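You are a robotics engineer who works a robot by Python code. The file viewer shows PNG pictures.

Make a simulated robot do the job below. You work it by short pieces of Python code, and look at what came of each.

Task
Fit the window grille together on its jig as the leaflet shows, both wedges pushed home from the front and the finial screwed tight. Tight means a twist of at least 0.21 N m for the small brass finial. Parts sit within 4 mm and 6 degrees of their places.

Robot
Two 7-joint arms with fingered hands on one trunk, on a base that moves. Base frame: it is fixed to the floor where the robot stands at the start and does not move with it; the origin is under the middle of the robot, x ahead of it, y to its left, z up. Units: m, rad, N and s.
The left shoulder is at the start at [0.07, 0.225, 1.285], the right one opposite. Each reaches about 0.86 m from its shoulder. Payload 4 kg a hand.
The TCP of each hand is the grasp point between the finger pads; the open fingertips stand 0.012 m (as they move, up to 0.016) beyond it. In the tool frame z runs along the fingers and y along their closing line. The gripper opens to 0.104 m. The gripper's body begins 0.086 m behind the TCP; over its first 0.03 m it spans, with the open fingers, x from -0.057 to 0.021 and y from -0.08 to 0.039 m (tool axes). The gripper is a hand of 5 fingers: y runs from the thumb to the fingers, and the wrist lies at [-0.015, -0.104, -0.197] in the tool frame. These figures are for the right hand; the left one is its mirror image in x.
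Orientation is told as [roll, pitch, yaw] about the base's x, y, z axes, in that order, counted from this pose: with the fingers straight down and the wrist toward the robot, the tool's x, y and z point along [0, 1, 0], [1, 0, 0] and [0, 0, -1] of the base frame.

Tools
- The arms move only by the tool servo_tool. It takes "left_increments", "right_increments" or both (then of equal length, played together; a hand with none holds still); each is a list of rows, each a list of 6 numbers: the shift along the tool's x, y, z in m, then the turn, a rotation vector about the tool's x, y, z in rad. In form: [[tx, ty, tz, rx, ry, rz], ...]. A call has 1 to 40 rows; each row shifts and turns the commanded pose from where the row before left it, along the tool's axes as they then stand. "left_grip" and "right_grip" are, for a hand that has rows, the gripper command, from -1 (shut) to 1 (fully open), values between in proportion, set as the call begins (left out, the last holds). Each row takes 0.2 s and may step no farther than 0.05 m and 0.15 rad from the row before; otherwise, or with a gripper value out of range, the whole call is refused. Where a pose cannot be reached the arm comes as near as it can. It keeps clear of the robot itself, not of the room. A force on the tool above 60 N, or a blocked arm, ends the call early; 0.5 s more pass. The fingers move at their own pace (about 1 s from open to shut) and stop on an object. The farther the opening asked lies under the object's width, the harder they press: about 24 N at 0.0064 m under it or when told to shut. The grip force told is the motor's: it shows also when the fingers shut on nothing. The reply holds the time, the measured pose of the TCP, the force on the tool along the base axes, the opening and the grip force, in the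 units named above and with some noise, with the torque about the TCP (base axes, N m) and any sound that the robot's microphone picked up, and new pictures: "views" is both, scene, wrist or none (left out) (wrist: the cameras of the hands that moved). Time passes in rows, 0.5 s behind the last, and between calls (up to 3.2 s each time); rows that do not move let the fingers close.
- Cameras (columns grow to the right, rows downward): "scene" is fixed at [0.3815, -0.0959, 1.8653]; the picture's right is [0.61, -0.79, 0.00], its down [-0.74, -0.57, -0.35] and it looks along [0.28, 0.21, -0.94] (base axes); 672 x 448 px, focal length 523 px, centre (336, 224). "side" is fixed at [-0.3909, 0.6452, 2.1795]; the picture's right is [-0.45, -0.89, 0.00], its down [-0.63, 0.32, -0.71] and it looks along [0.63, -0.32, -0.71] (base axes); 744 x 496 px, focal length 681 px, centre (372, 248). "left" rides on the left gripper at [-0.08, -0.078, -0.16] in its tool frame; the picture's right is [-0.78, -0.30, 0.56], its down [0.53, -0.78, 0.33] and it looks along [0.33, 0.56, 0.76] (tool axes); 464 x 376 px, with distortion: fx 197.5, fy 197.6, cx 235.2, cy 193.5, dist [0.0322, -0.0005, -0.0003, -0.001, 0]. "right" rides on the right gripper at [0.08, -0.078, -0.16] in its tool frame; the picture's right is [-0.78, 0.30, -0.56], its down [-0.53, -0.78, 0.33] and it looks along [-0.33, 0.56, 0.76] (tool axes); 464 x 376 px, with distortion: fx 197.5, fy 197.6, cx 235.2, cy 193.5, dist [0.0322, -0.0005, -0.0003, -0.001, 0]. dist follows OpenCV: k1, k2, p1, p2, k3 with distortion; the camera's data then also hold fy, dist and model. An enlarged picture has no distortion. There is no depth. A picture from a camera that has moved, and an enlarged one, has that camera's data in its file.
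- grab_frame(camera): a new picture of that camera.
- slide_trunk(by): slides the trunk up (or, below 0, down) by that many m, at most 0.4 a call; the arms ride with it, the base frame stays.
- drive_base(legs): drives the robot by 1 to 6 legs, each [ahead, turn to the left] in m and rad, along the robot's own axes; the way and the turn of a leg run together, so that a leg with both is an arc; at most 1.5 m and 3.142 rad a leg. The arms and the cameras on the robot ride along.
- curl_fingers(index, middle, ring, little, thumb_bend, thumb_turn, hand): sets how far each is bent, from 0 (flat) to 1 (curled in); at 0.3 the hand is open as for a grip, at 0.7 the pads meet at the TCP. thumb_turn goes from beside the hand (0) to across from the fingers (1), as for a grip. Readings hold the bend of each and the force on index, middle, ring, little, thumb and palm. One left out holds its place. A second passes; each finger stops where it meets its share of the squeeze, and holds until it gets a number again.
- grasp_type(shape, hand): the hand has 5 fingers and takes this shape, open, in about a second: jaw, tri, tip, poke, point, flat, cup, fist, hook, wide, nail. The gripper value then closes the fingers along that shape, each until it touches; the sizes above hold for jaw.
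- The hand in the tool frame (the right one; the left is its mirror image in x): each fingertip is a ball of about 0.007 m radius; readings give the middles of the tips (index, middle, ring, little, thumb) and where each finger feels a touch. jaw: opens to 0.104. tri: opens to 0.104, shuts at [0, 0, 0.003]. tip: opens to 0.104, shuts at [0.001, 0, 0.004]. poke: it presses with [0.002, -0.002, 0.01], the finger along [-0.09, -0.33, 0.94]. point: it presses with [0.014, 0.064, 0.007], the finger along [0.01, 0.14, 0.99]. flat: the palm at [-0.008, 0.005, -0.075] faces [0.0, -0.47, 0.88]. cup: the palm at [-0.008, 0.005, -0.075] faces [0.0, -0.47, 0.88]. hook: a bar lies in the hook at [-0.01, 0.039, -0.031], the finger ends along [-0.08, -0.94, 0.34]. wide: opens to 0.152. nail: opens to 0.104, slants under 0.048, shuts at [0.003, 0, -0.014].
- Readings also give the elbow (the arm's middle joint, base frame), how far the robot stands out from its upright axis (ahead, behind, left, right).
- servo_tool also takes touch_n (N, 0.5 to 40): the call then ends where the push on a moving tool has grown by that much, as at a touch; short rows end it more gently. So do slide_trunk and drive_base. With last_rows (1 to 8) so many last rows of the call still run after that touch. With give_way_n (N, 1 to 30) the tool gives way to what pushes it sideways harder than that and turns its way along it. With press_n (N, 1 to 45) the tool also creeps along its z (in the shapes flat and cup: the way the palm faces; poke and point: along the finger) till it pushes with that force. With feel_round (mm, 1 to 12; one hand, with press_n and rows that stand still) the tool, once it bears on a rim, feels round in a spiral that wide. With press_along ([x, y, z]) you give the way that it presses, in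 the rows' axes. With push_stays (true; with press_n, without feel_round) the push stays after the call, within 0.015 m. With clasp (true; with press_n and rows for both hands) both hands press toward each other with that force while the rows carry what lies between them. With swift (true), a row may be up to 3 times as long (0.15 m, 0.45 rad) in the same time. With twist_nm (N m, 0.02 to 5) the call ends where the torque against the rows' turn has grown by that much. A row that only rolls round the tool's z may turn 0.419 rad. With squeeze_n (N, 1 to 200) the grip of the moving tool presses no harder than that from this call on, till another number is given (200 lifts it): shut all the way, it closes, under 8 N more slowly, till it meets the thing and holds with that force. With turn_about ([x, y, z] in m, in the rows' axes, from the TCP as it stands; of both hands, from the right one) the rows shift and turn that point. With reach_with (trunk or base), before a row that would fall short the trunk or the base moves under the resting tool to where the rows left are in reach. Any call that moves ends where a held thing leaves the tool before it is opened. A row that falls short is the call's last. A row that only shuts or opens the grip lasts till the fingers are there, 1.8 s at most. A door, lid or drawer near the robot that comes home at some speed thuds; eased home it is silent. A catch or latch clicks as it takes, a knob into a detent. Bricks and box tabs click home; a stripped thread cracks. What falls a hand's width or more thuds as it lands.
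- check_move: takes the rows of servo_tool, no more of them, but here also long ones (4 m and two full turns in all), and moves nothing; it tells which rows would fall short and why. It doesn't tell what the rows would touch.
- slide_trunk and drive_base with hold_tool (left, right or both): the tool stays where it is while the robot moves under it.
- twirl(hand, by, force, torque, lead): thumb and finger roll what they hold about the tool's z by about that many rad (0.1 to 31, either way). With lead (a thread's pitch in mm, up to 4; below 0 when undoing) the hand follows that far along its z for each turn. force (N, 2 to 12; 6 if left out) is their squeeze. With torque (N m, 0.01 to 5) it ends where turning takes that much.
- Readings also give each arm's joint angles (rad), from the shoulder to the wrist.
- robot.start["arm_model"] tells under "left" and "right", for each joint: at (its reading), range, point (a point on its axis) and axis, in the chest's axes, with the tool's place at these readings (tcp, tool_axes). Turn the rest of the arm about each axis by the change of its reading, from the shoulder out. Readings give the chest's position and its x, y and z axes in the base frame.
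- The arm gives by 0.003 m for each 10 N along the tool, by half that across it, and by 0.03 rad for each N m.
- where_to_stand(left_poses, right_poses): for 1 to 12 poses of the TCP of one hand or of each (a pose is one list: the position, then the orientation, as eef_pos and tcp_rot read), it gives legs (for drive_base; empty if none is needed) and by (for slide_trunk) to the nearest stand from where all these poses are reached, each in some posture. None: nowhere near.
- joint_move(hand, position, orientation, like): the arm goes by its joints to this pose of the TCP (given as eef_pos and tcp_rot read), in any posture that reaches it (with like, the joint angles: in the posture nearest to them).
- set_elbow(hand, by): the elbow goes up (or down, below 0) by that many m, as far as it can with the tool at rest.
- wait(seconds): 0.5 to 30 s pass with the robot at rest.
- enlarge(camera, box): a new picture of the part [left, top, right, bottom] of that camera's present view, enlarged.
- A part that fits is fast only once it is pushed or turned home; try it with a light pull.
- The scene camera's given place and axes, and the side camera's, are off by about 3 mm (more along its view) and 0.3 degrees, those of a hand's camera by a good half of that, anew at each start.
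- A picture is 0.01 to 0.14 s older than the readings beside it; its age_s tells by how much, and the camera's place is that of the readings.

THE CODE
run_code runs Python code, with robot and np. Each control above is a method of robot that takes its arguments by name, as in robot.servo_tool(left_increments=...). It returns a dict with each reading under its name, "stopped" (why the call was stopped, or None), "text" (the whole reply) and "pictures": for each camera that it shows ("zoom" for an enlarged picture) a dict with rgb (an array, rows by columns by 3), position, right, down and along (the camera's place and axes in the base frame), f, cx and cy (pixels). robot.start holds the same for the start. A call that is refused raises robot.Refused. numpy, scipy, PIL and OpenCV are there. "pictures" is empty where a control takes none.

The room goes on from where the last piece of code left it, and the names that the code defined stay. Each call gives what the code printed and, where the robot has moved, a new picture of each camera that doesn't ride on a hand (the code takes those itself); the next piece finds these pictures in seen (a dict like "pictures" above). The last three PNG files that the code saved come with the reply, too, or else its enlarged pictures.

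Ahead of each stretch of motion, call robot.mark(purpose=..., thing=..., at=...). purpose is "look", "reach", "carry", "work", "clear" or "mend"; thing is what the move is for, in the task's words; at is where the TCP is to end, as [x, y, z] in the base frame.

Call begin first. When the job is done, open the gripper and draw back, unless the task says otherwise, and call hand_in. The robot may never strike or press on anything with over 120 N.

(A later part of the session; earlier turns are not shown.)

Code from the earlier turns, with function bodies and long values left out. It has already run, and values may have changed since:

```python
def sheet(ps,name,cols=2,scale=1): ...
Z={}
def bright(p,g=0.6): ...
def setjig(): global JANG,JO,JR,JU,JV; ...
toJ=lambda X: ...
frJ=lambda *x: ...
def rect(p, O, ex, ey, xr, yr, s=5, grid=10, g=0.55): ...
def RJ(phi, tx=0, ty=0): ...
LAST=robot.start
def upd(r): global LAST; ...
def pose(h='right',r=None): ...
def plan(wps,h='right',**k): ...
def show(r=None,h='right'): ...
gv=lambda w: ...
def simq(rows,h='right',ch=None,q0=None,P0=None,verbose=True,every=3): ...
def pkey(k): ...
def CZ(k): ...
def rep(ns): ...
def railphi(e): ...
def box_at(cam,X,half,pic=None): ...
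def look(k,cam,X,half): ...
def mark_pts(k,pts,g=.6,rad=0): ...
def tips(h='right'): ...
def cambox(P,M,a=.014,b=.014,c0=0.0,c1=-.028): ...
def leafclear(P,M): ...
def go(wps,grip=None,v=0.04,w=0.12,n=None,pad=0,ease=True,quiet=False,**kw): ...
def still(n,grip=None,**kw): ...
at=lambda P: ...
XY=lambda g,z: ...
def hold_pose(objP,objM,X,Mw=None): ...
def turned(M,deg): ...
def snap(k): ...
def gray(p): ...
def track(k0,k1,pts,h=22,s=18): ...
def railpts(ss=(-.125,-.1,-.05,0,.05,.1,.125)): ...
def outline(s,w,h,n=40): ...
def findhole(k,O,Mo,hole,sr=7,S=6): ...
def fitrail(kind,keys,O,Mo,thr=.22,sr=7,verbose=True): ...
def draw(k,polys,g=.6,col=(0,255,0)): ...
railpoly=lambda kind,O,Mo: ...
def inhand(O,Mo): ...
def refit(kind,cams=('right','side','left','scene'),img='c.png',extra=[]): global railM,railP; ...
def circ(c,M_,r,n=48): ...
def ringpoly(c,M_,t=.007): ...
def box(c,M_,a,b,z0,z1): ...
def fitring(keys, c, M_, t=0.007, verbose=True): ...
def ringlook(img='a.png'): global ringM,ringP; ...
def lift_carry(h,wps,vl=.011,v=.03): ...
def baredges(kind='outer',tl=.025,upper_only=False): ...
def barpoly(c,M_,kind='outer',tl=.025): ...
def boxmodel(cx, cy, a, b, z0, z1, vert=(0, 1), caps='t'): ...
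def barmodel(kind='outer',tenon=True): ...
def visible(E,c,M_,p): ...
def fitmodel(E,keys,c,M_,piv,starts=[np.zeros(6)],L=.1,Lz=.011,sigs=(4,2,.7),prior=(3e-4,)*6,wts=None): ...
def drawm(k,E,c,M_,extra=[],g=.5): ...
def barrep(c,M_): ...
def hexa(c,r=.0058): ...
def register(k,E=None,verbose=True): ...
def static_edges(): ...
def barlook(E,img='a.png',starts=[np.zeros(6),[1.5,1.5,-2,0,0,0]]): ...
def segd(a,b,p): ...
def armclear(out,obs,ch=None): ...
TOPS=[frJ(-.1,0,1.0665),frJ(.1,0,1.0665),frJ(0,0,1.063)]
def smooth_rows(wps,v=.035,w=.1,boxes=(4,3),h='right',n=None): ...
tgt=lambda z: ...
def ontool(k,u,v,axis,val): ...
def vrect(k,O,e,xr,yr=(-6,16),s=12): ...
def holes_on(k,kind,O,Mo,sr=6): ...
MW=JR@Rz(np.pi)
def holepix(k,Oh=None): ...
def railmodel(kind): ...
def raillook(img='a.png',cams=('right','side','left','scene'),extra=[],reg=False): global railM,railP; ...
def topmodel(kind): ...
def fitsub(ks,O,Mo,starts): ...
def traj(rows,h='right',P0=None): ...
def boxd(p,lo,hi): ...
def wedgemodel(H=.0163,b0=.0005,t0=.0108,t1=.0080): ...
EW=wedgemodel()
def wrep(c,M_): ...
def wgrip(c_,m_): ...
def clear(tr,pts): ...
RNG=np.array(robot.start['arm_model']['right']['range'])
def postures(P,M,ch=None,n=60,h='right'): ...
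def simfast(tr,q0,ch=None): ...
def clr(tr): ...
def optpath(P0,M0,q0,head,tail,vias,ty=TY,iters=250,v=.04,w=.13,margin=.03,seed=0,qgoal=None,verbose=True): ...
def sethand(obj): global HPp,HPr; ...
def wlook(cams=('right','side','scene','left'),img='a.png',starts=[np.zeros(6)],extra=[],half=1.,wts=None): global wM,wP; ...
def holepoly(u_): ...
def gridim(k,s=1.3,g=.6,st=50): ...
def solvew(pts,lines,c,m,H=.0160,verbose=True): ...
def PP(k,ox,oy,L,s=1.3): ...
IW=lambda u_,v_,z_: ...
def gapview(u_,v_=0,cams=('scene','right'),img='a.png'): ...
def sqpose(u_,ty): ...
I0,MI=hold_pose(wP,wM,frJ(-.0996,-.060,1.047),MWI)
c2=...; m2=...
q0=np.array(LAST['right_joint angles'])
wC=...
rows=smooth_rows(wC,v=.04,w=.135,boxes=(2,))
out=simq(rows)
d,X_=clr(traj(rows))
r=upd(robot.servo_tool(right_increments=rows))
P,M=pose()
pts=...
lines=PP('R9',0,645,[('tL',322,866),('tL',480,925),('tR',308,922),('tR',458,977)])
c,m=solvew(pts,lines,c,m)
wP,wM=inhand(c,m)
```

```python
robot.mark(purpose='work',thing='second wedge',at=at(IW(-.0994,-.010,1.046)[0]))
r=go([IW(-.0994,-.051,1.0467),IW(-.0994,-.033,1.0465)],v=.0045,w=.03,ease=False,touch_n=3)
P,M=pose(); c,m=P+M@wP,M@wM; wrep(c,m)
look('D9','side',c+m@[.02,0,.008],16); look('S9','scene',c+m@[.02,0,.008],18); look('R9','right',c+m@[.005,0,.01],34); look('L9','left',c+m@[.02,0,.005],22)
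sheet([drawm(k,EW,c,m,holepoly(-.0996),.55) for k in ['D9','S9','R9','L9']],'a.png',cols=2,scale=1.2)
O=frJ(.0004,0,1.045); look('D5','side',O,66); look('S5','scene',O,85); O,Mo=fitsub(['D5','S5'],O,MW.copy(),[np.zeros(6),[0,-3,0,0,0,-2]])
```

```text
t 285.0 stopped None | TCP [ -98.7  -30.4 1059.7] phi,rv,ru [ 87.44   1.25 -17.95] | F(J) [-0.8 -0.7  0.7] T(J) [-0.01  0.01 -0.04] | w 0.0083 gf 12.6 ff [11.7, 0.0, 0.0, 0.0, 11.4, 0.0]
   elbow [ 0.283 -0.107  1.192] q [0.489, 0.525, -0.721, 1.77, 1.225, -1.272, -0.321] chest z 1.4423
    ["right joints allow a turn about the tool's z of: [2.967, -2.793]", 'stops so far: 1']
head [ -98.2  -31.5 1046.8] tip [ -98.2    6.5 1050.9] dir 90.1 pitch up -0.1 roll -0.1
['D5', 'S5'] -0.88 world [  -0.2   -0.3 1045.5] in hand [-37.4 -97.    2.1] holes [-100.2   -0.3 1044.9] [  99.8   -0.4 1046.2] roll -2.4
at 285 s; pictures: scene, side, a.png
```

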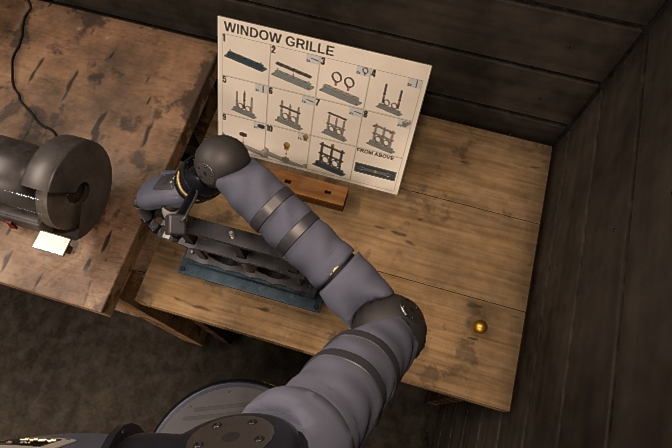

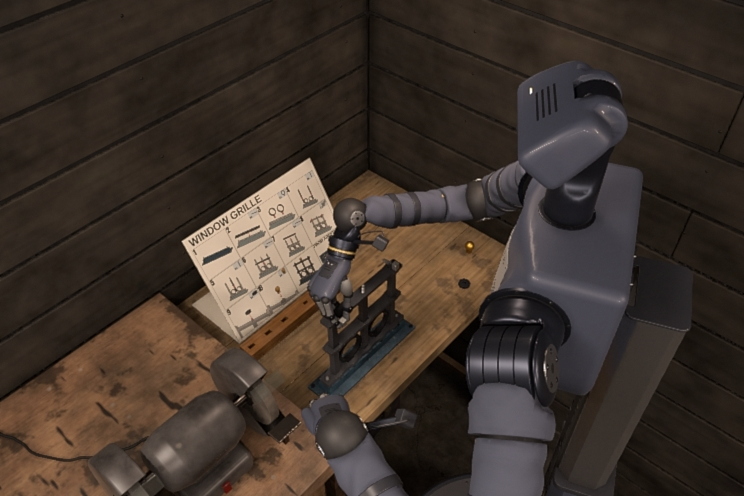

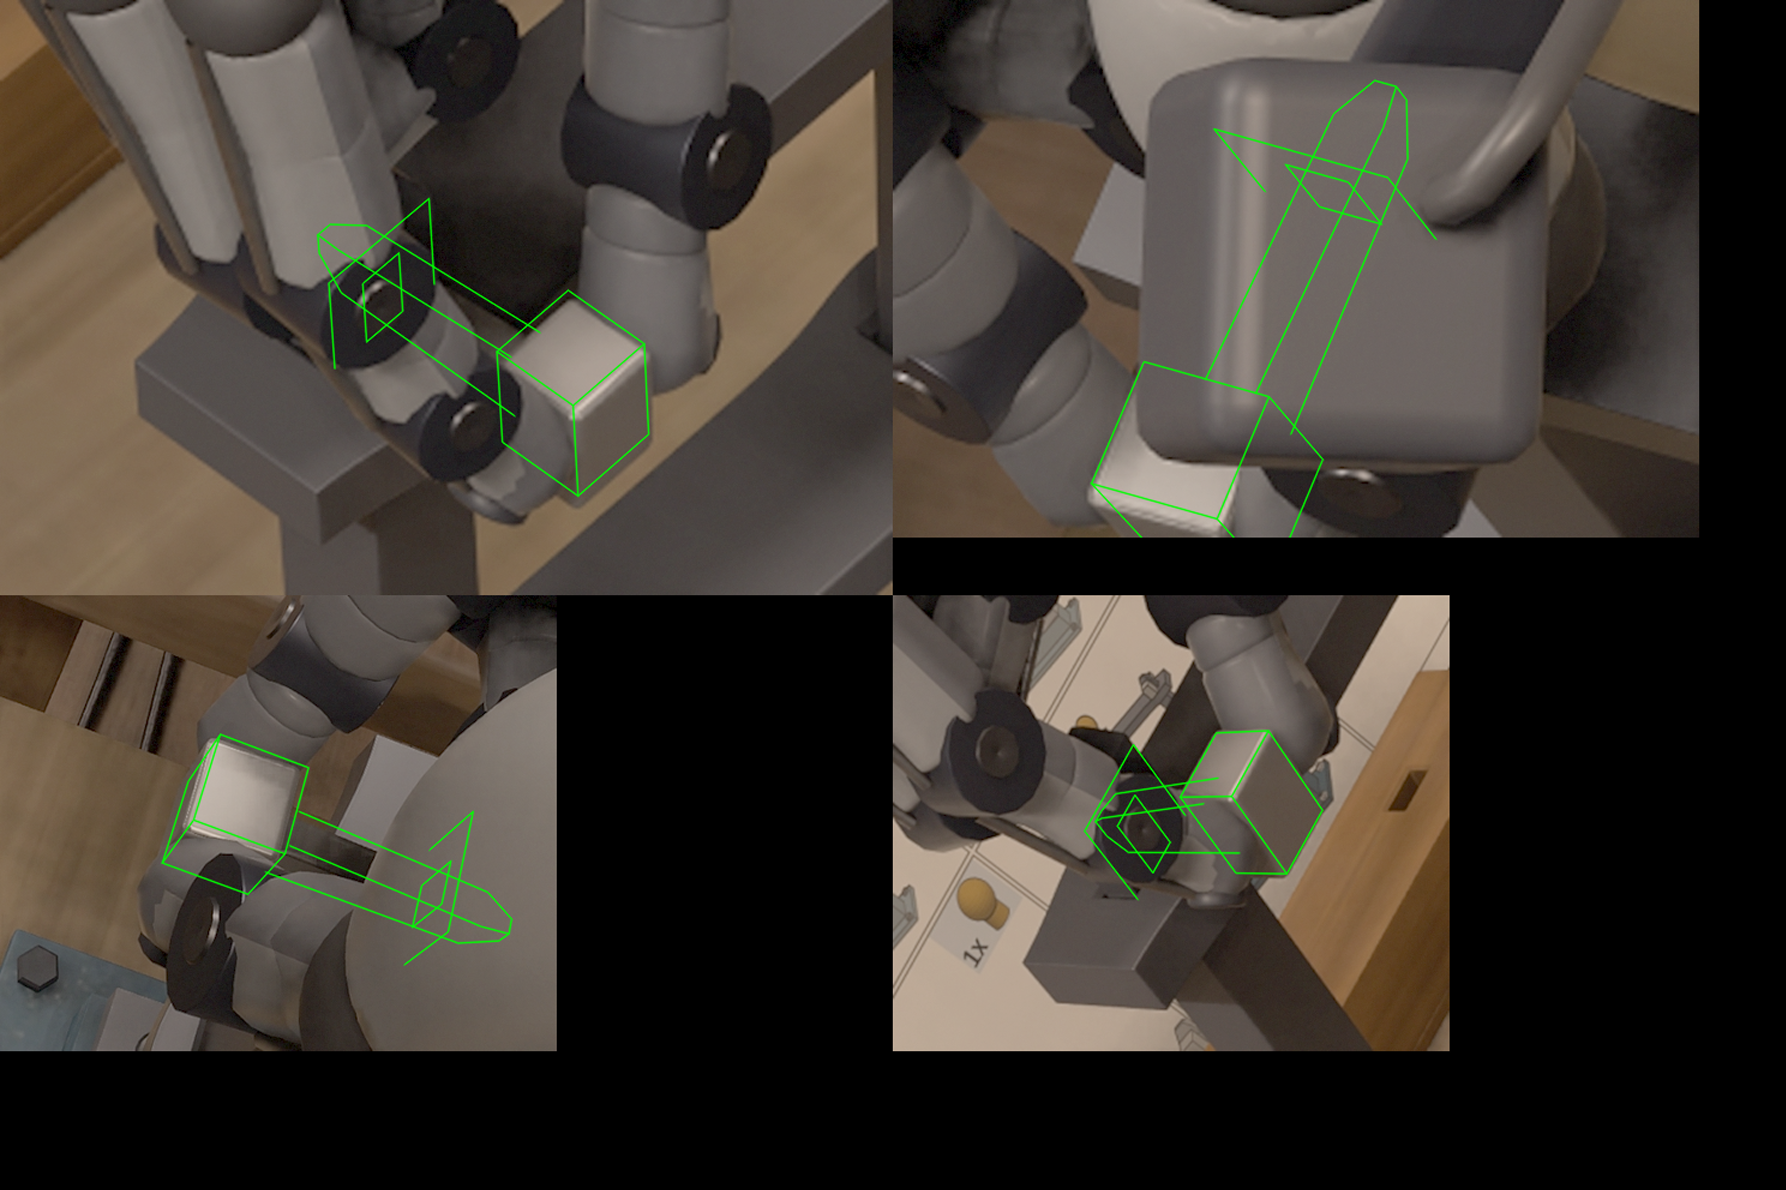

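```python
P,M=pose()
r=go([(P+JR@[-.0005,.0213,0],M)],v=.003,ease=False,touch_n=3)
P,M=pose(); c,m=P+M@wP,M@wM; wrep(c,m)
look('D9','side',c+m@[.01,0,.008],14); look('R9','right',c+m@[.005,0,.01],30); look('L9','left',c+m@[.01,0,.005],22)
sheet([drawm(k,EW,c,m,holepoly(-.0996),.55) for k in ['D9','R9','L9']],'a.png',cols=3,scale=.88)
O=frJ(.0004,0,1.045); look('D5','side',O,66); look('S5','scene',O,85); O,Mo=fitsub(['D5','S5'],O,MW.copy(),[np.zeros(6),[0,-3,0,0,0,-2]])
q0=np.array(LAST['right_joint angles'])
for ty in (0,12):
    S,MS=sqpose(-.0994,ty)
    wps=[(P+[0,0,.020],M),(S+JR@[0,.006,.026],RJ(45,-3,6+ty/2)),(S+JR@[0,.002,.02],RJ(3,-9,ty)),(S+[0,0,.001],MS)]
    rows=plan(wps,v=.012,w=.135); Q,E,er=simfast(traj(rows),q0); print(ty,len(rows),er.max().round(4),np.minimum(Q-RNG[:,0],RNG[:,1]-Q).min(0).round(2),E[:,0,0].max().round(3),E[-1].round(2))
print(toJ(pose('left')[0]), toJ(S+MS@[.08,-.078,-.16]))
```

```text
t 287.0 stopped None | TCP [-100.2   -8.1 1059.9] phi,rv,ru [ 87.33   1.29 -17.95] | F(J) [-0.1 -0.4  0. ] T(J) [ 0.02 -0.01 -0.01] | w 0.0083 gf 12.5 ff [11.7, 0.0, 0.0, 0.0, 11.2, 0.0]
   elbow [ 0.273 -0.098  1.194] q [0.529, 0.511, -0.712, 1.695, 1.255, -1.283, -0.368] chest z 1.4423
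    ["right joints allow a turn about the tool's z of: [1.745, -2.618]", 'stops so far: 1']
head [ -99.7   -9.2 1047. ] tip [ -99.7   28.8 1051.1] dir 89.9 pitch up -0.1 roll -0.1
['D5', 'S5'] -1.1 world [  -0.5   -0.1 1045.2] in hand [-16.7 -99.3   9.2] holes [-100.5   -0.2 1044.9] [  99.5    0.  1045.6] roll -1.6
0 17 0.0 [1.37 0.58 1.64 0.36 1.6  0.26 1.85] 0.296 [[ 0.2  -0.21  1.13]
 [-0.08 -0.16  1.23]]
12 17 0.0 [1.21 0.6  1.78 0.33 1.6  0.49 1.79] 0.3 [[ 0.23 -0.25  1.12]
 [-0.05 -0.16  1.22]]
[-0.33   -0.2432  1.1247] [-0.1481 -0.1207  1.2132]
at 287 s; pictures: scene, side, a.png
```

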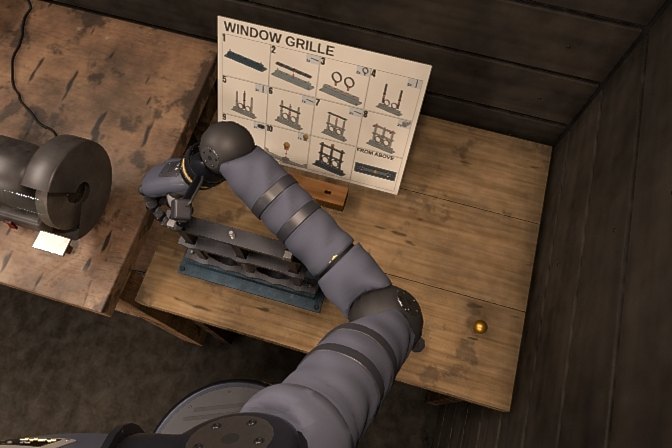

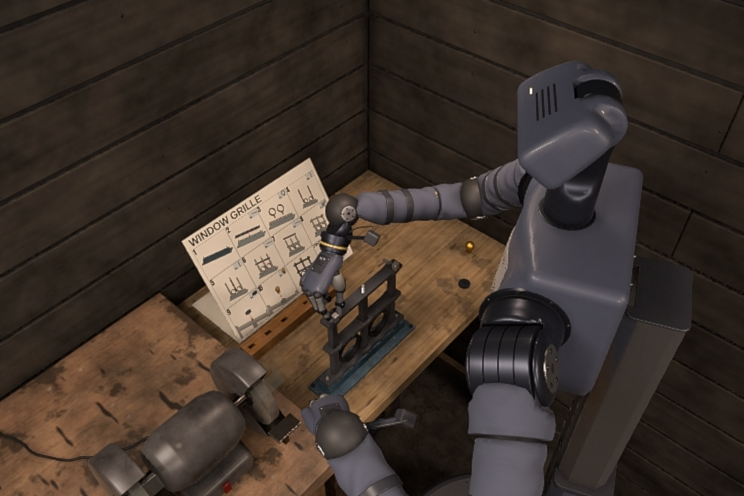

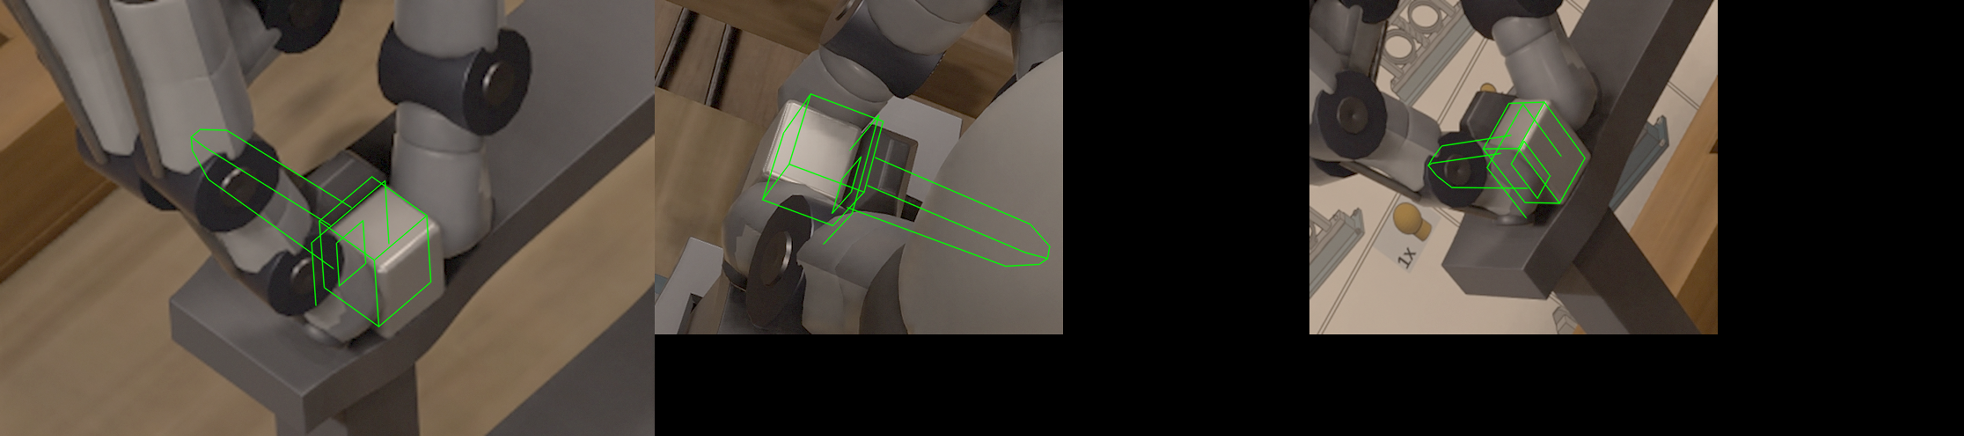

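```python
P,M=pose('right') if True else None
print(toJ(P)*1000, JR.T@M)
```

```text
[-100.2308   -8.0692 1059.9   ] [[-0.0466 -0.9987 -0.0225]
 [-0.95    0.0513 -0.3081]
 [ 0.3089  0.007  -0.9511]]
at 287 s; pictures: none, as the robot has not moved
```

```python
S,MS=sqpose(-.0994,0)
P,M=pose()
wps=[(P+[0,0,.020],M),(S+JR@[0,.006,.026],RJ(45,-3,6)),(S+JR@[0,.002,.02],RJ(3,-9,0)),(S+[0,0,.001],MS)]
rows=plan(wps,v=.012,w=.135)
print(len(rows))
T=traj(rows)
for i,(p,m) in enumerate(T):
    print(i,(toJ(p)*1000).round(1), [(toJ(p+m@np.array(t))*1000).round(1) for t in ([.001,.024,.004],[0,-.024,.003])])
print(LAST['right_fingertips'])
gapview(-.0996,0,cams=('scene','side'))
```

```text
17
0 [-100.2   -8.1 1064.2] [array([-124.3,   -9. , 1060.9]), array([ -76.3,  -10.2, 1061.2])]
1 [-100.2   -8.1 1074. ] [array([-124.3,   -9. , 1070.7]), array([ -76.3,  -10.2, 1071. ])]
2 [-100.2   -8.  1080.8] [array([-124.3,   -8.1, 1077.4]), array([ -76.4,  -11. , 1077.8])]
3 [-100.1   -7.1 1083.6] [array([-124. ,   -4. , 1080.1]), array([ -76.8,  -12.9, 1080.7])]
4 [ -99.8   -5.5 1085.9] [array([-123.1,    0.7, 1082.4]), array([ -77.4,  -14.1, 1082.8])]
5 [ -99.4   -3.5 1087.6] [array([-121.7,    5.7, 1084.1]), array([ -78.3,  -14.7, 1084.3])]
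6 [ -99.1   -1.7 1088.7] [array([-120.1,   10.3, 1085.5]), array([ -79.5,  -15.4, 1085.1])]
7 [ -98.9   -0.5 1089.3] [array([-118.2,   14.2, 1086.4]), array([ -81.1,  -16.4, 1085.3])]
8 [ -98.9   -0.3 1089.3] [array([-116.1,   16.7, 1086.8]), array([ -83.2,  -18.2, 1085. ])]
9 [ -98.9   -0.7 1089. ] [array([-113.7,   18.5, 1086.8]), array([ -85.6,  -20.3, 1084.4])]
10 [ -98.9   -1.3 1088.4] [array([-111.1,   19.7, 1086.5]), array([ -88.2,  -22.3, 1083.3])]
11 [ -98.9   -2.1 1087.4] [array([-108.3,   20.3, 1086. ]), array([ -90.9,  -24.2, 1081.9])]
12 [ -98.9   -3.  1086. ] [array([-105.4,   20.5, 1085. ]), array([ -93.7,  -25.9, 1080. ])]
13 [ -98.9   -4.  1084.1] [array([-102.3,   20.1, 1083.7]), array([ -96.6,  -27.1, 1077.6])]
14 [ -98.9   -5.  1078.5] [array([-100.7,   19.3, 1079.1]), array([ -98.2,  -28. , 1071. ])]
15 [ -98.9   -5.9 1068.7] [array([-100.1,   18.4, 1070.2]), array([ -98.7,  -28.6, 1060.4])]
16 [ -98.9   -6.3 1064.3] [array([ -99.9,   18. , 1066.3]), array([ -98.9,  -28.9, 1055.6])]
[[0.0005, 0.0093, 0.0038], [-0.0082, -0.0019, -0.059], [-0.0251, -0.0049, -0.0661], [-0.0372, -0.0046, -0.072], [0.0003, -0.0139, 0.0022]]
at 287 s; pictures: a.png
```

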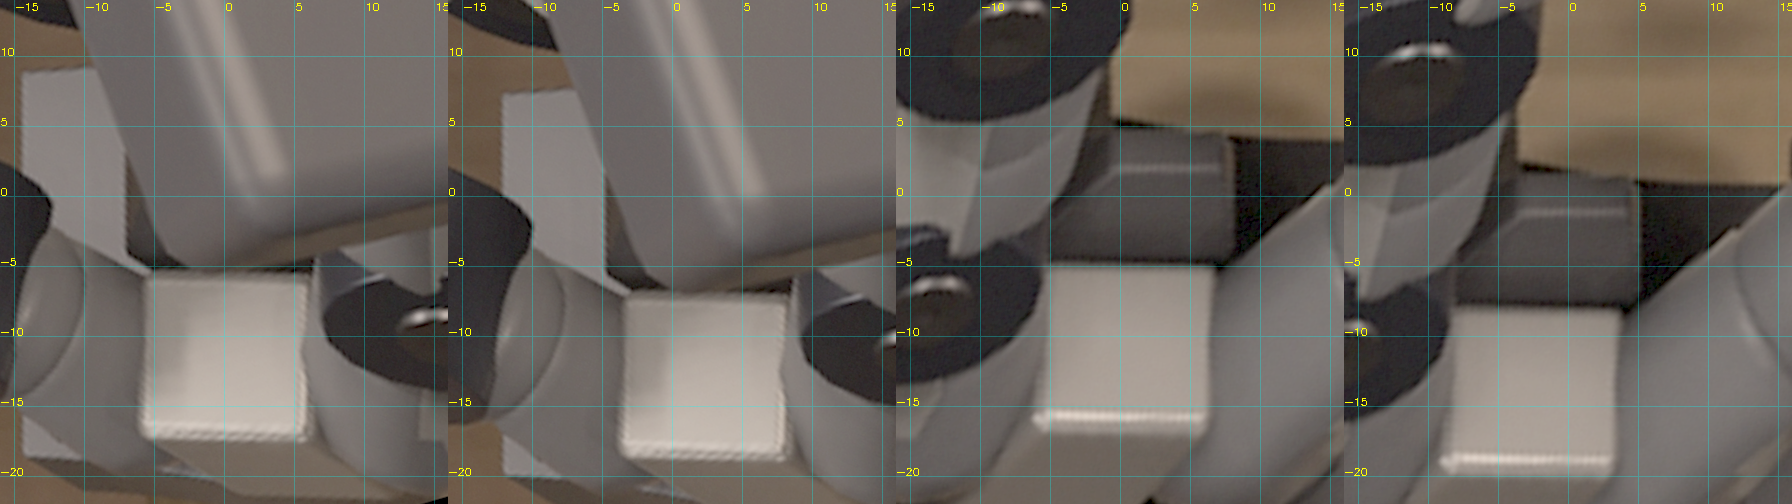

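```python
robot.mark(purpose='reach',thing='left wedge',at=(S+[0,0,.001]).tolist())
r=still(2,grip=gv(.034))
P,M=pose()
wps=[(P+[0,0,.020],M),(S+JR@[0,.006,.026],RJ(45,-3,6)),(S+JR@[0,.002,.02],RJ(3,-9,0)),(S+[0,0,.001],MS)]
r=go(wps,v=.012,w=.135)
print([(toJ(t)*1000).round(1) for t in tips()])
look('D9','side',frJ(-.0996,0,1.06),30); look('S9','scene',frJ(-.0996,0,1.06),30); look('R9','right',frJ(-.0996,0,1.06),50)
```

```text
t 288.7 stopped None | TCP [-100.1   -8.2 1060. ] phi,rv,ru [ 87.41   1.37 -17.83] | F(J) [-0.  -1.4  1.1] T(J) [-0.01  0.   -0.01] | w 0.035 gf 0.0 ff [0.0, 0.0, 0.0, 0.1, 0.1, 0.1]
   elbow [ 0.273 -0.098  1.194] q [0.527, 0.511, -0.712, 1.696, 1.255, -1.283, -0.368] chest z 1.4423
    ["right joints allow a turn about the tool's z of: [1.745, -2.618]", 'stops so far: 1']
t 292.5 stopped None | TCP [ -99.4   -7.6 1064.4] phi,rv,ru [ 0.03 -0.05 14.04] | F(J) [ 0.  -0.2 -0.9] T(J) [-0.02 -0.   -0.02] | w 0.035 gf 0.0 ff [0.1, 0.0, 0.0, 0.0, 0.1, 0.0]
   elbow [ 0.202 -0.215  1.125] q [0.204, 0.169, -0.908, 2.005, -0.592, -1.695, 1.14] chest z 1.4423
    ["right joints allow a turn about the tool's z of: [0.698, -5.236]", 'stops so far: 1']
[array([ -99.3,   17.4, 1066.6]), array([ -91.5,  -22.3, 1109. ]), array([ -74.2,  -27.9, 1117.4]), array([ -63.9,  -31.4, 1120.7]), array([ -98.7,  -31.3, 1055.9])]
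at 293 s; pictures: scene, side, 1133_zoom.png, 1135_zoom.png, 1137_zoom.png
```

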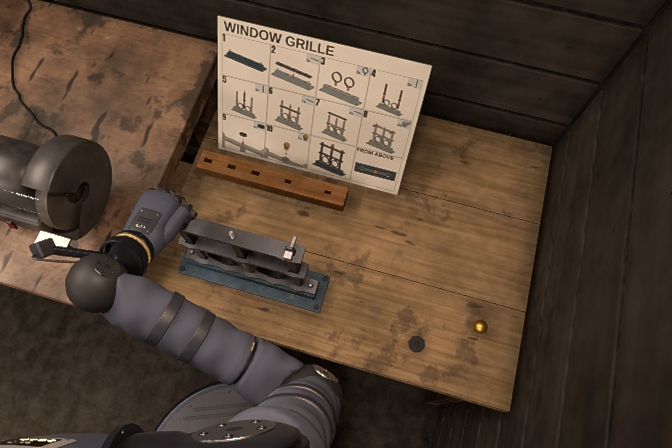

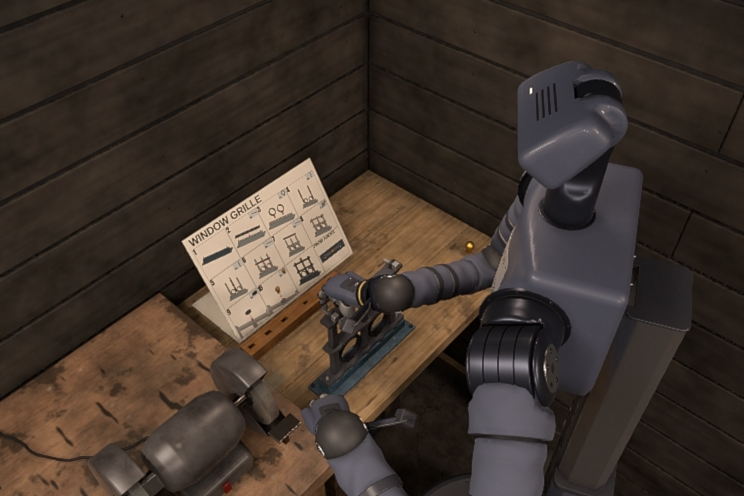

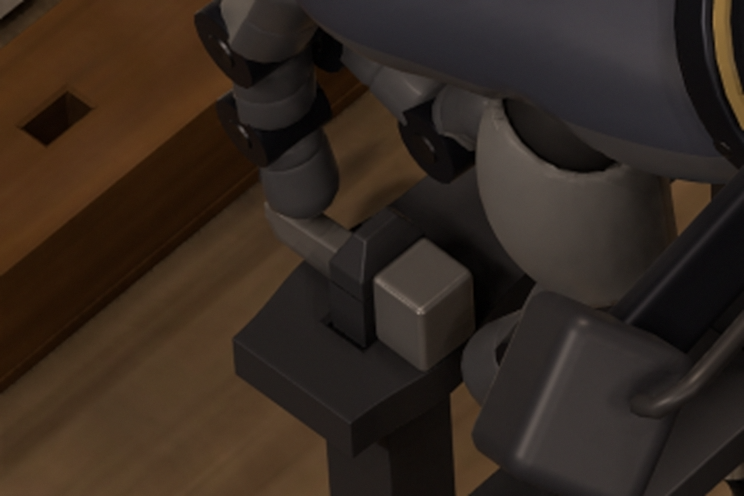

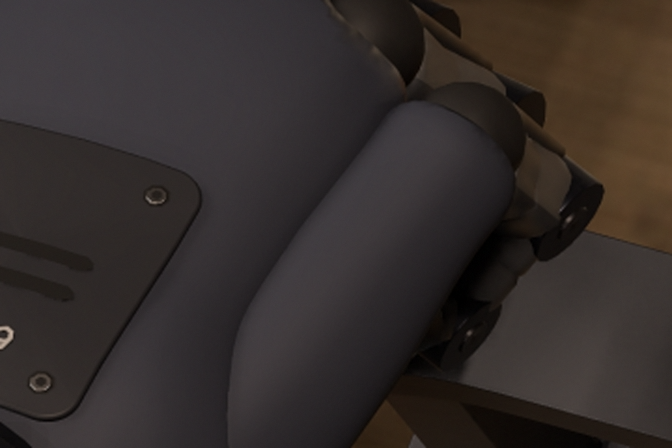

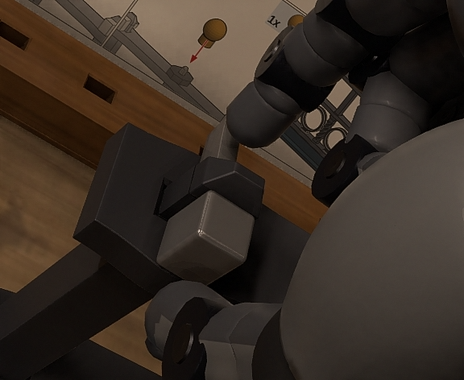

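```python
ims=[rect(CZ('R9'),frJ(-.0996,0,z),JU,JV,(-16,16),(-34,26),s=12,grid=5,g=.5) for z in (1.0613,1.0665)]
ims+=[rect(CZ('D9'),frJ(-.0996,0,z),JU,JV,(-16,16),(-34,26),s=12,grid=5,g=.5) for z in (1.0613,1.0665)]
sheet(ims,'a.png',cols=4)
```

```text
at 293 s; pictures: a.png
```

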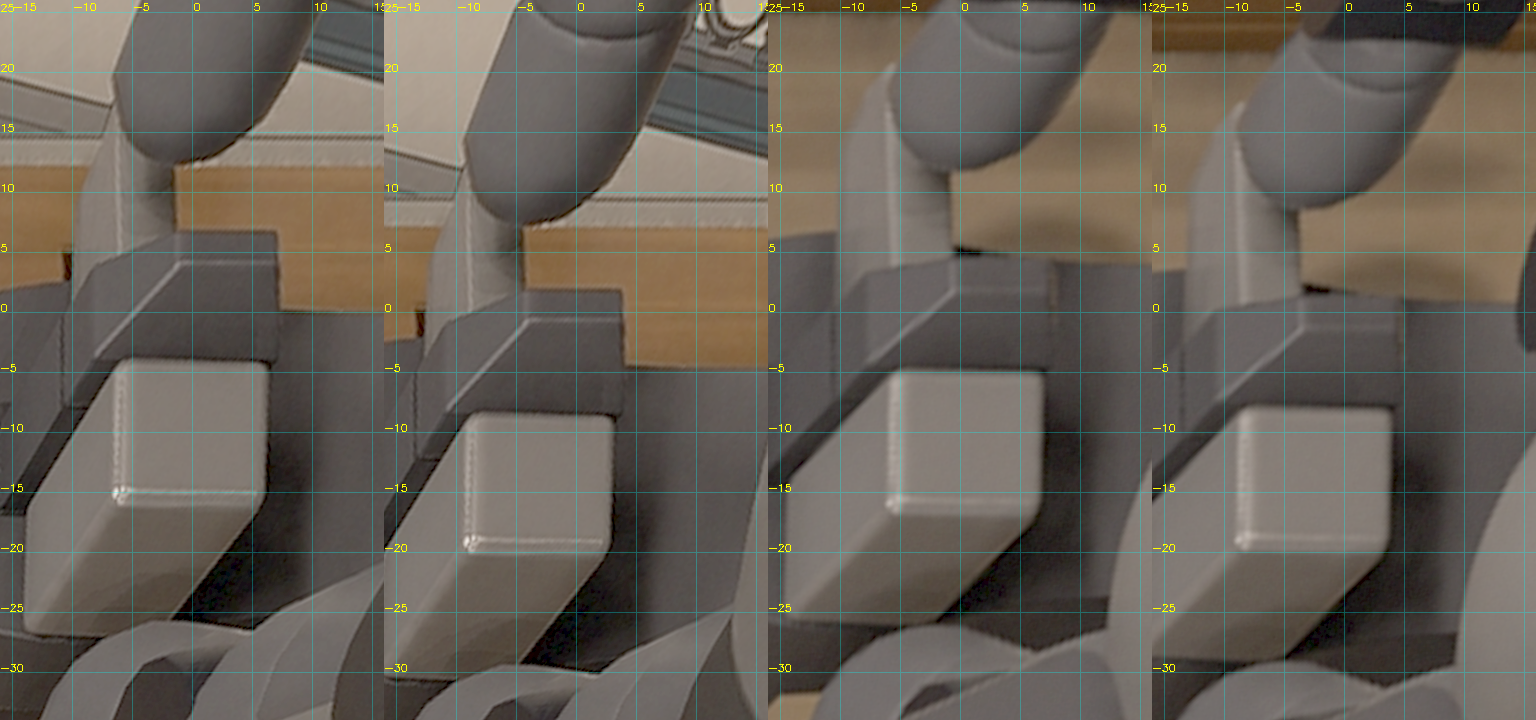

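```python
look('L9','left',frJ(-.0996,0,1.06),30)
def circ(c,r,p,n=40):
    d=np.array(c)-np.array(p['position']); d/=np.linalg.norm(d); a=np.cross(d,[0,0,1.]); a/=np.linalg.norm(a); b=np.cross(d,a)
    t=np.linspace(0,2*np.pi,n); return np.array(c)+r*(np.cos(t)[:,None]*a+np.sin(t)[:,None]*b)
tp=tips()
head=[frJ(-.0996+a,b,1.0613) for a,b in((-.006,-.017),(.006,-.017),(.006,-.005),(-.006,-.005),(-.006,-.017))]
sheet([draw(k,[circ(tp[0],.007,CZ(k)),circ(tp[4],.007,CZ(k)),head]) for k in('L9','D9','R9')],'a.png',cols=3)
```

```text
at 293 s; pictures: none, as the robot has not moved
```

View a.png

```text
The path a.png is not an absolute path, it should start with `/`. Maybe you meant /a.png?
```

```python
sheet([draw(k,[circ(tp[0],.007,CZ(k)),circ(tp[4],.007,CZ(k)),head]) for k in('L9','D9','R9')],'b.png',cols=2)
import os; print(os.getcwd(), os.path.getsize('b.png'))
```

```text
/workdir/runs/start0 961604
at 293 s; pictures: b.png
```

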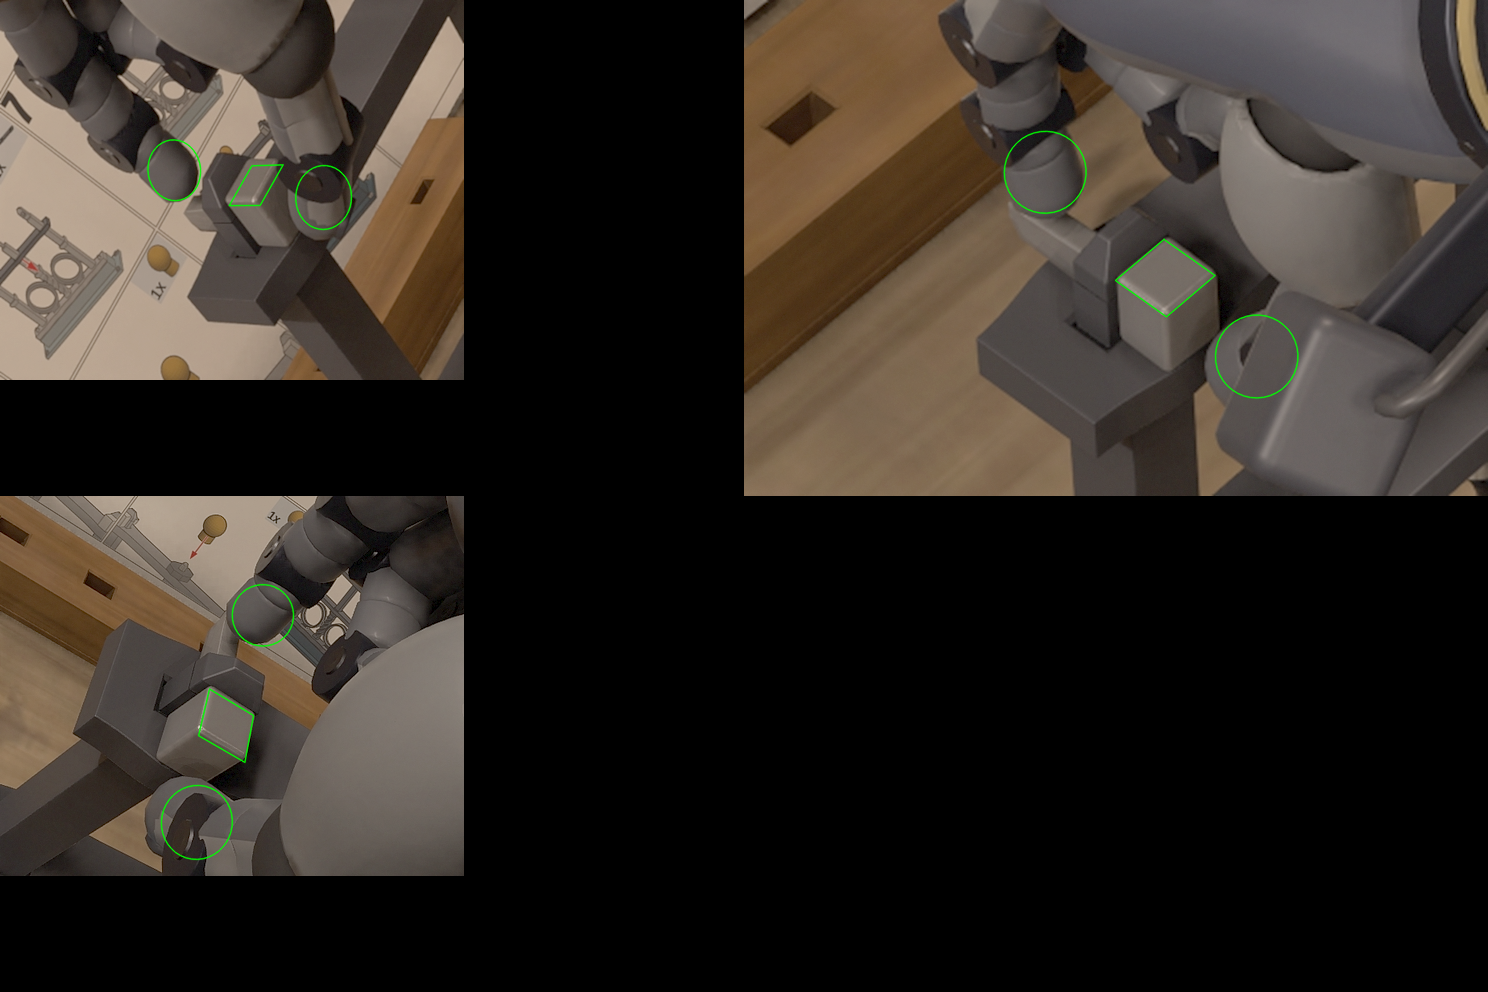

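```python
robot.mark(purpose='work',thing='left wedge',at=pose()[0].tolist())
r=still(7,grip=-1,squeeze_n=20)
print(r.get('right_touch')); print([(toJ(t)*1000).round(1) for t in tips()]); print(r['text'][-600:])
look('L9','left',frJ(-.0996,0,1.06),25);look('D9','side',frJ(-.0996,0,1.06),12); look('R9','right',frJ(-.0996,0,1.06),35)
sheet([bright(Z[k],.6) for k in('L9','D9','R9')],'a.png',cols=2)
```

```text
t 299.5 stopped None | TCP [ -99.5   -7.6 1064.8] phi,rv,ru [ 0.03  0.06 14.04] | F(J) [1.7 0.1 1.9] T(J) [ 0.04  0.01 -0.02] | w 0.0136 gf 20.2 ff [19.3, 0.0, 0.0, 0.0, 17.8, 0.0]
   elbow [ 0.2   -0.217  1.123] q [0.204, 0.168, -0.906, 2.004, -0.592, -1.695, 1.14] chest z 1.4423
    ["right joints allow a turn about the tool's z of: [0.698, -5.236]", 'stops so far: 1']
[[0.0014, 0.0092, 0.0054], None, None, None, [-0.0005, -0.0115, 0.0039]]
[array([-100.6,    5.4, 1063.4]), array([ -90.9,  -24.7, 1120.8]), array([ -73.5,  -28.2, 1126.9]), array([ -62.8,  -29.2, 1132.7]), array([ -99.1,  -24. , 1058.4])]
 -0.0049, -0.0653], [-0.0366, -0.0045, -0.0712], [-0.0004, -0.0174, 0.0022]]
right_touch: [[0.0014, 0.0092, 0.0054], -, -, -, [-0.0005, -0.0115, 0.0039]]
right_joint angles: [0.204, 0.168, -0.906, 2.004, -0.592, -1.695, 1.14]
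right_elbow: [0.3785, -0.053, 1.1234]
right joints allow a turn about the tool's z of: [0.698, -5.236]
trunk travel left (down, up): [-0.937, 0.003]
robot x, y, heading: [0.092, 0.0377, 0.759]
stands out: [0.486, 0.27, 0.59, 0.338]
chest position: [0.0914, 0.037, 1.4423]
chest axes: [[0.7244, 0.6893, 0.0002], [-0.6893, 0.7244, 0.0001], [0.0, -0.0002, 1.0]]
stops so far: 1
at 300 s; pictures: scene, side, a.png
```

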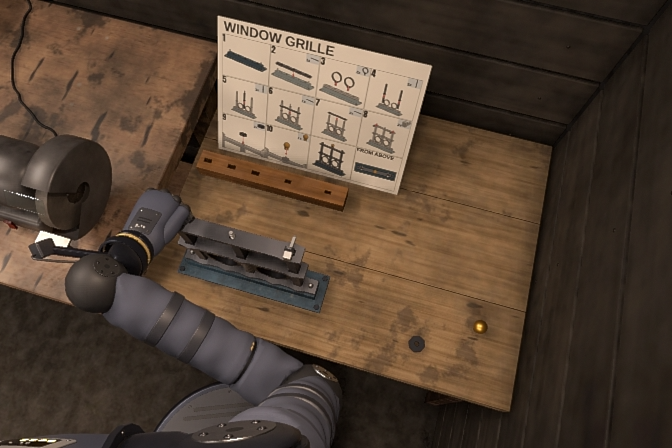

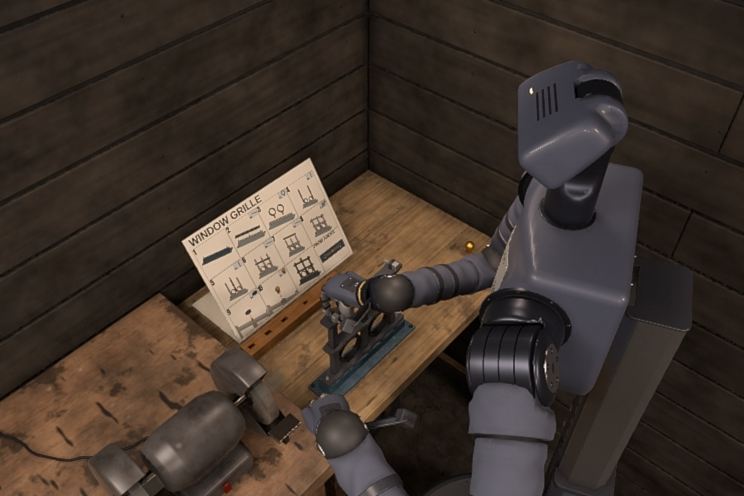

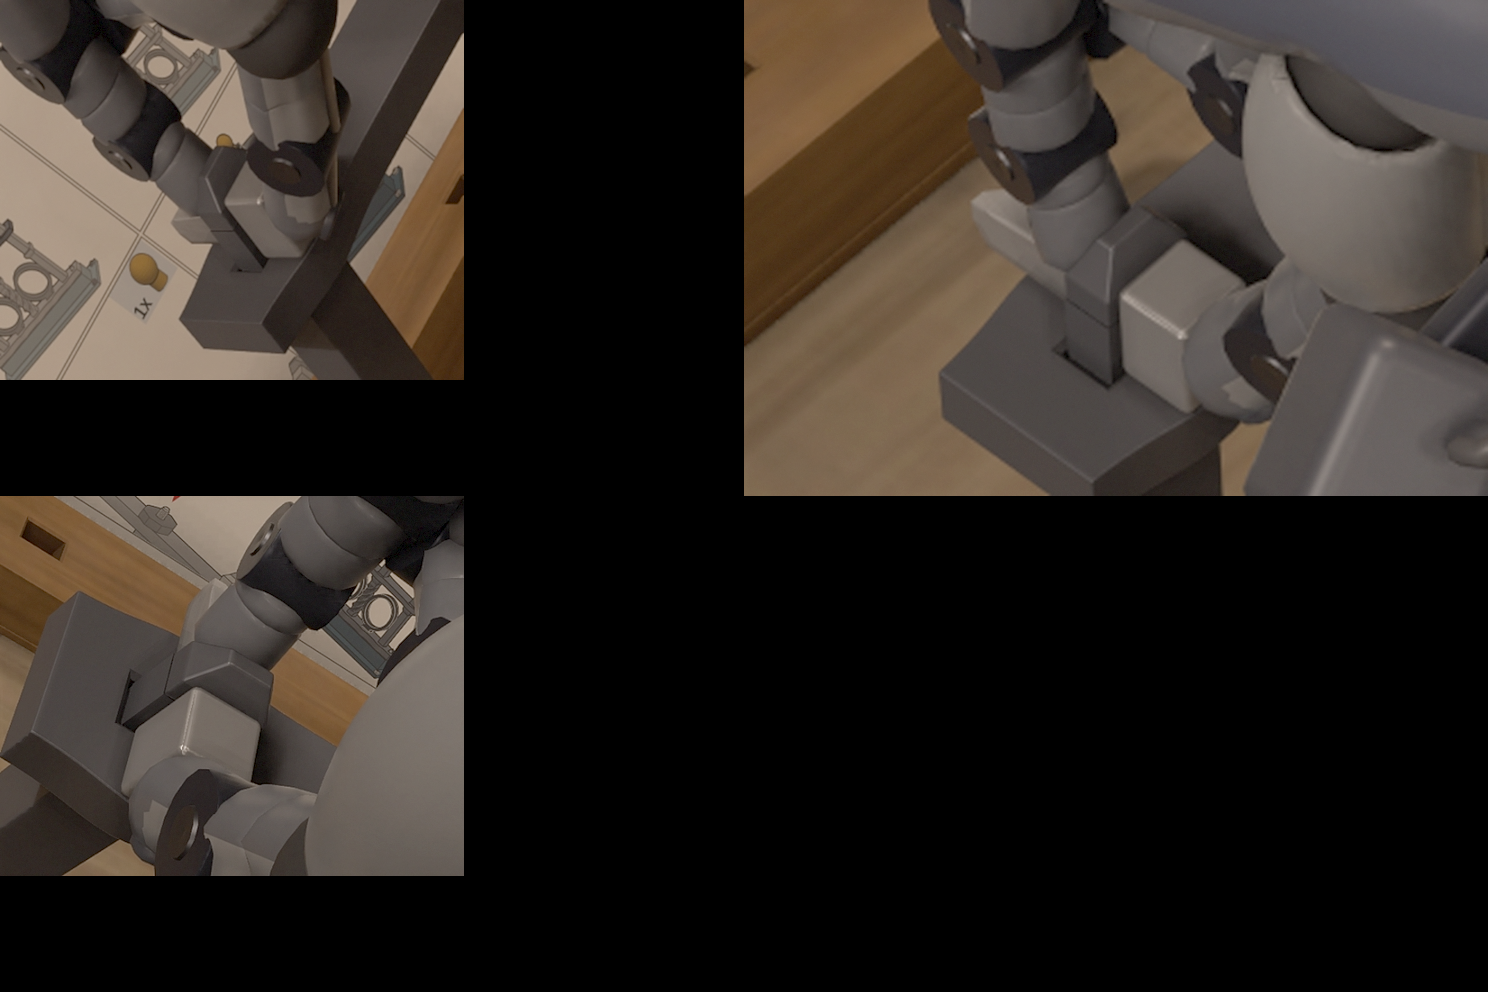

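```python
ims=[rect(CZ('R9'),frJ(-.0996,0,z),JU,JV,(-16,16),(-24,14),s=14,grid=5,g=.5) for z in (1.0613,1.0665)]
ims+=[rect(CZ('D9'),frJ(-.0996,0,z),JU,JV,(-16,16),(-24,14),s=14,grid=5,g=.5) for z in (1.0613,1.0665)]
sheet(ims,'a.png',cols=4)
look('L9','left',frJ(-.0996,-.003,1.056),14)
ims=[rect(CZ(k),frJ(u_,0,1.045),JV,[0,0,1.],(-24,24),(-8,26),s=14,grid=5,g=.5) for k in ('D9','L9') for u_ in (-.1056,-.1066)]
sheet(ims,'b.png',cols=2)
```

```text
at 302 s; pictures: a.png, b.png
```

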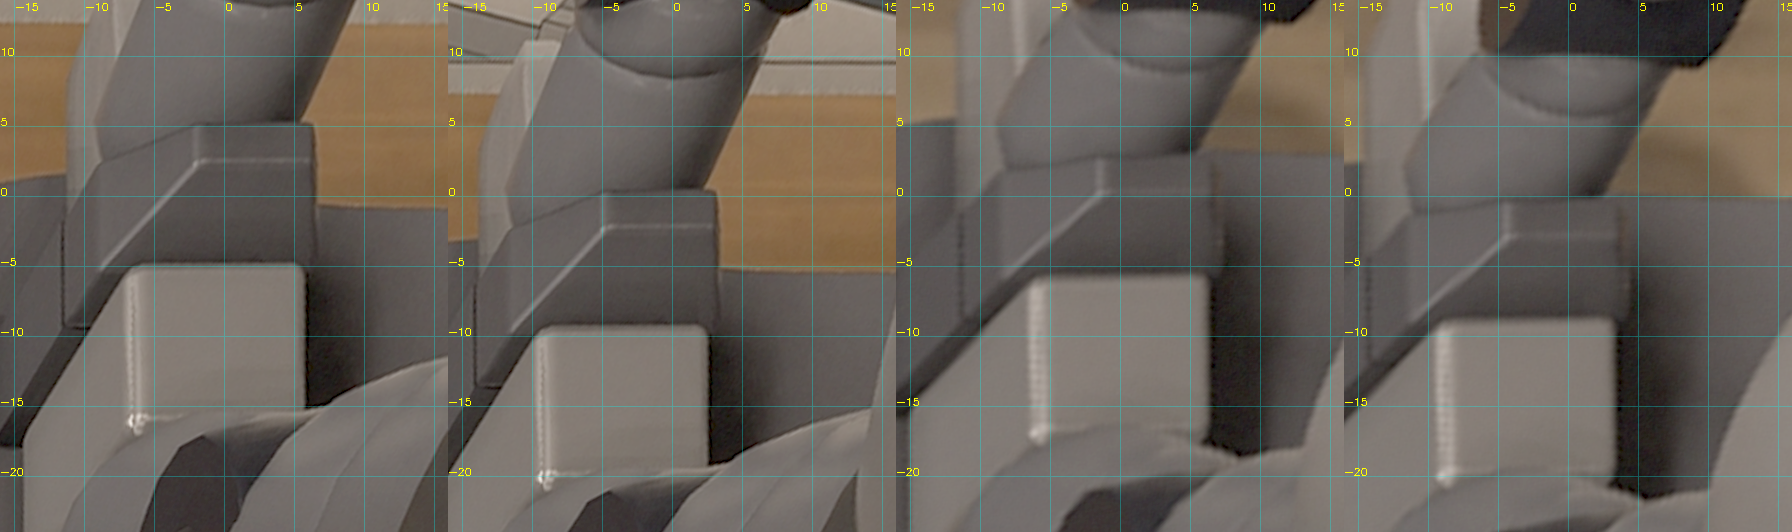

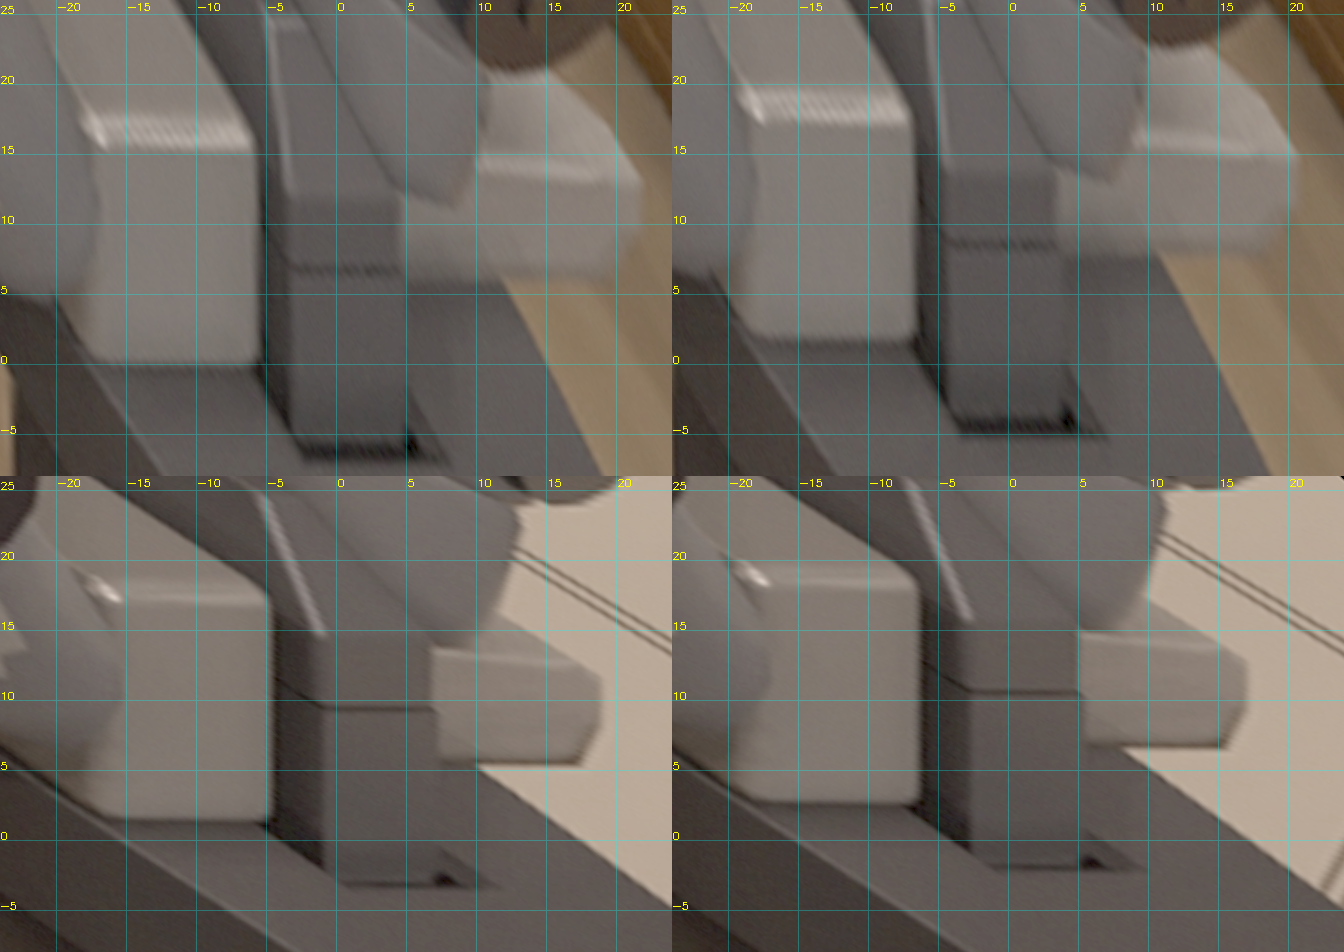

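```python
Xw=frJ(.3588,-.0453,.805); Xf=frJ(.4713,.0197,.815)
look('Sw','scene',Xw,22); look('Sf','scene',Xf,22); look('Df','side',Xf,16); look('Dw','side',Xw,16)
sheet([bright(Z[k],.6) for k in('Sw','Sf','Df','Dw')],'a.png',cols=2)
z=robot.enlarge(camera='scene',box=[212,120,324,180])['pictures']['zoom']; 
z2=robot.enlarge(camera='scene',box=[300,135,412,200])['pictures']['zoom']
sheet([bright(z,.8),bright(z2,.8)],'b.png',cols=2)
```

```text
at 307 s; pictures: a.png, b.png
```

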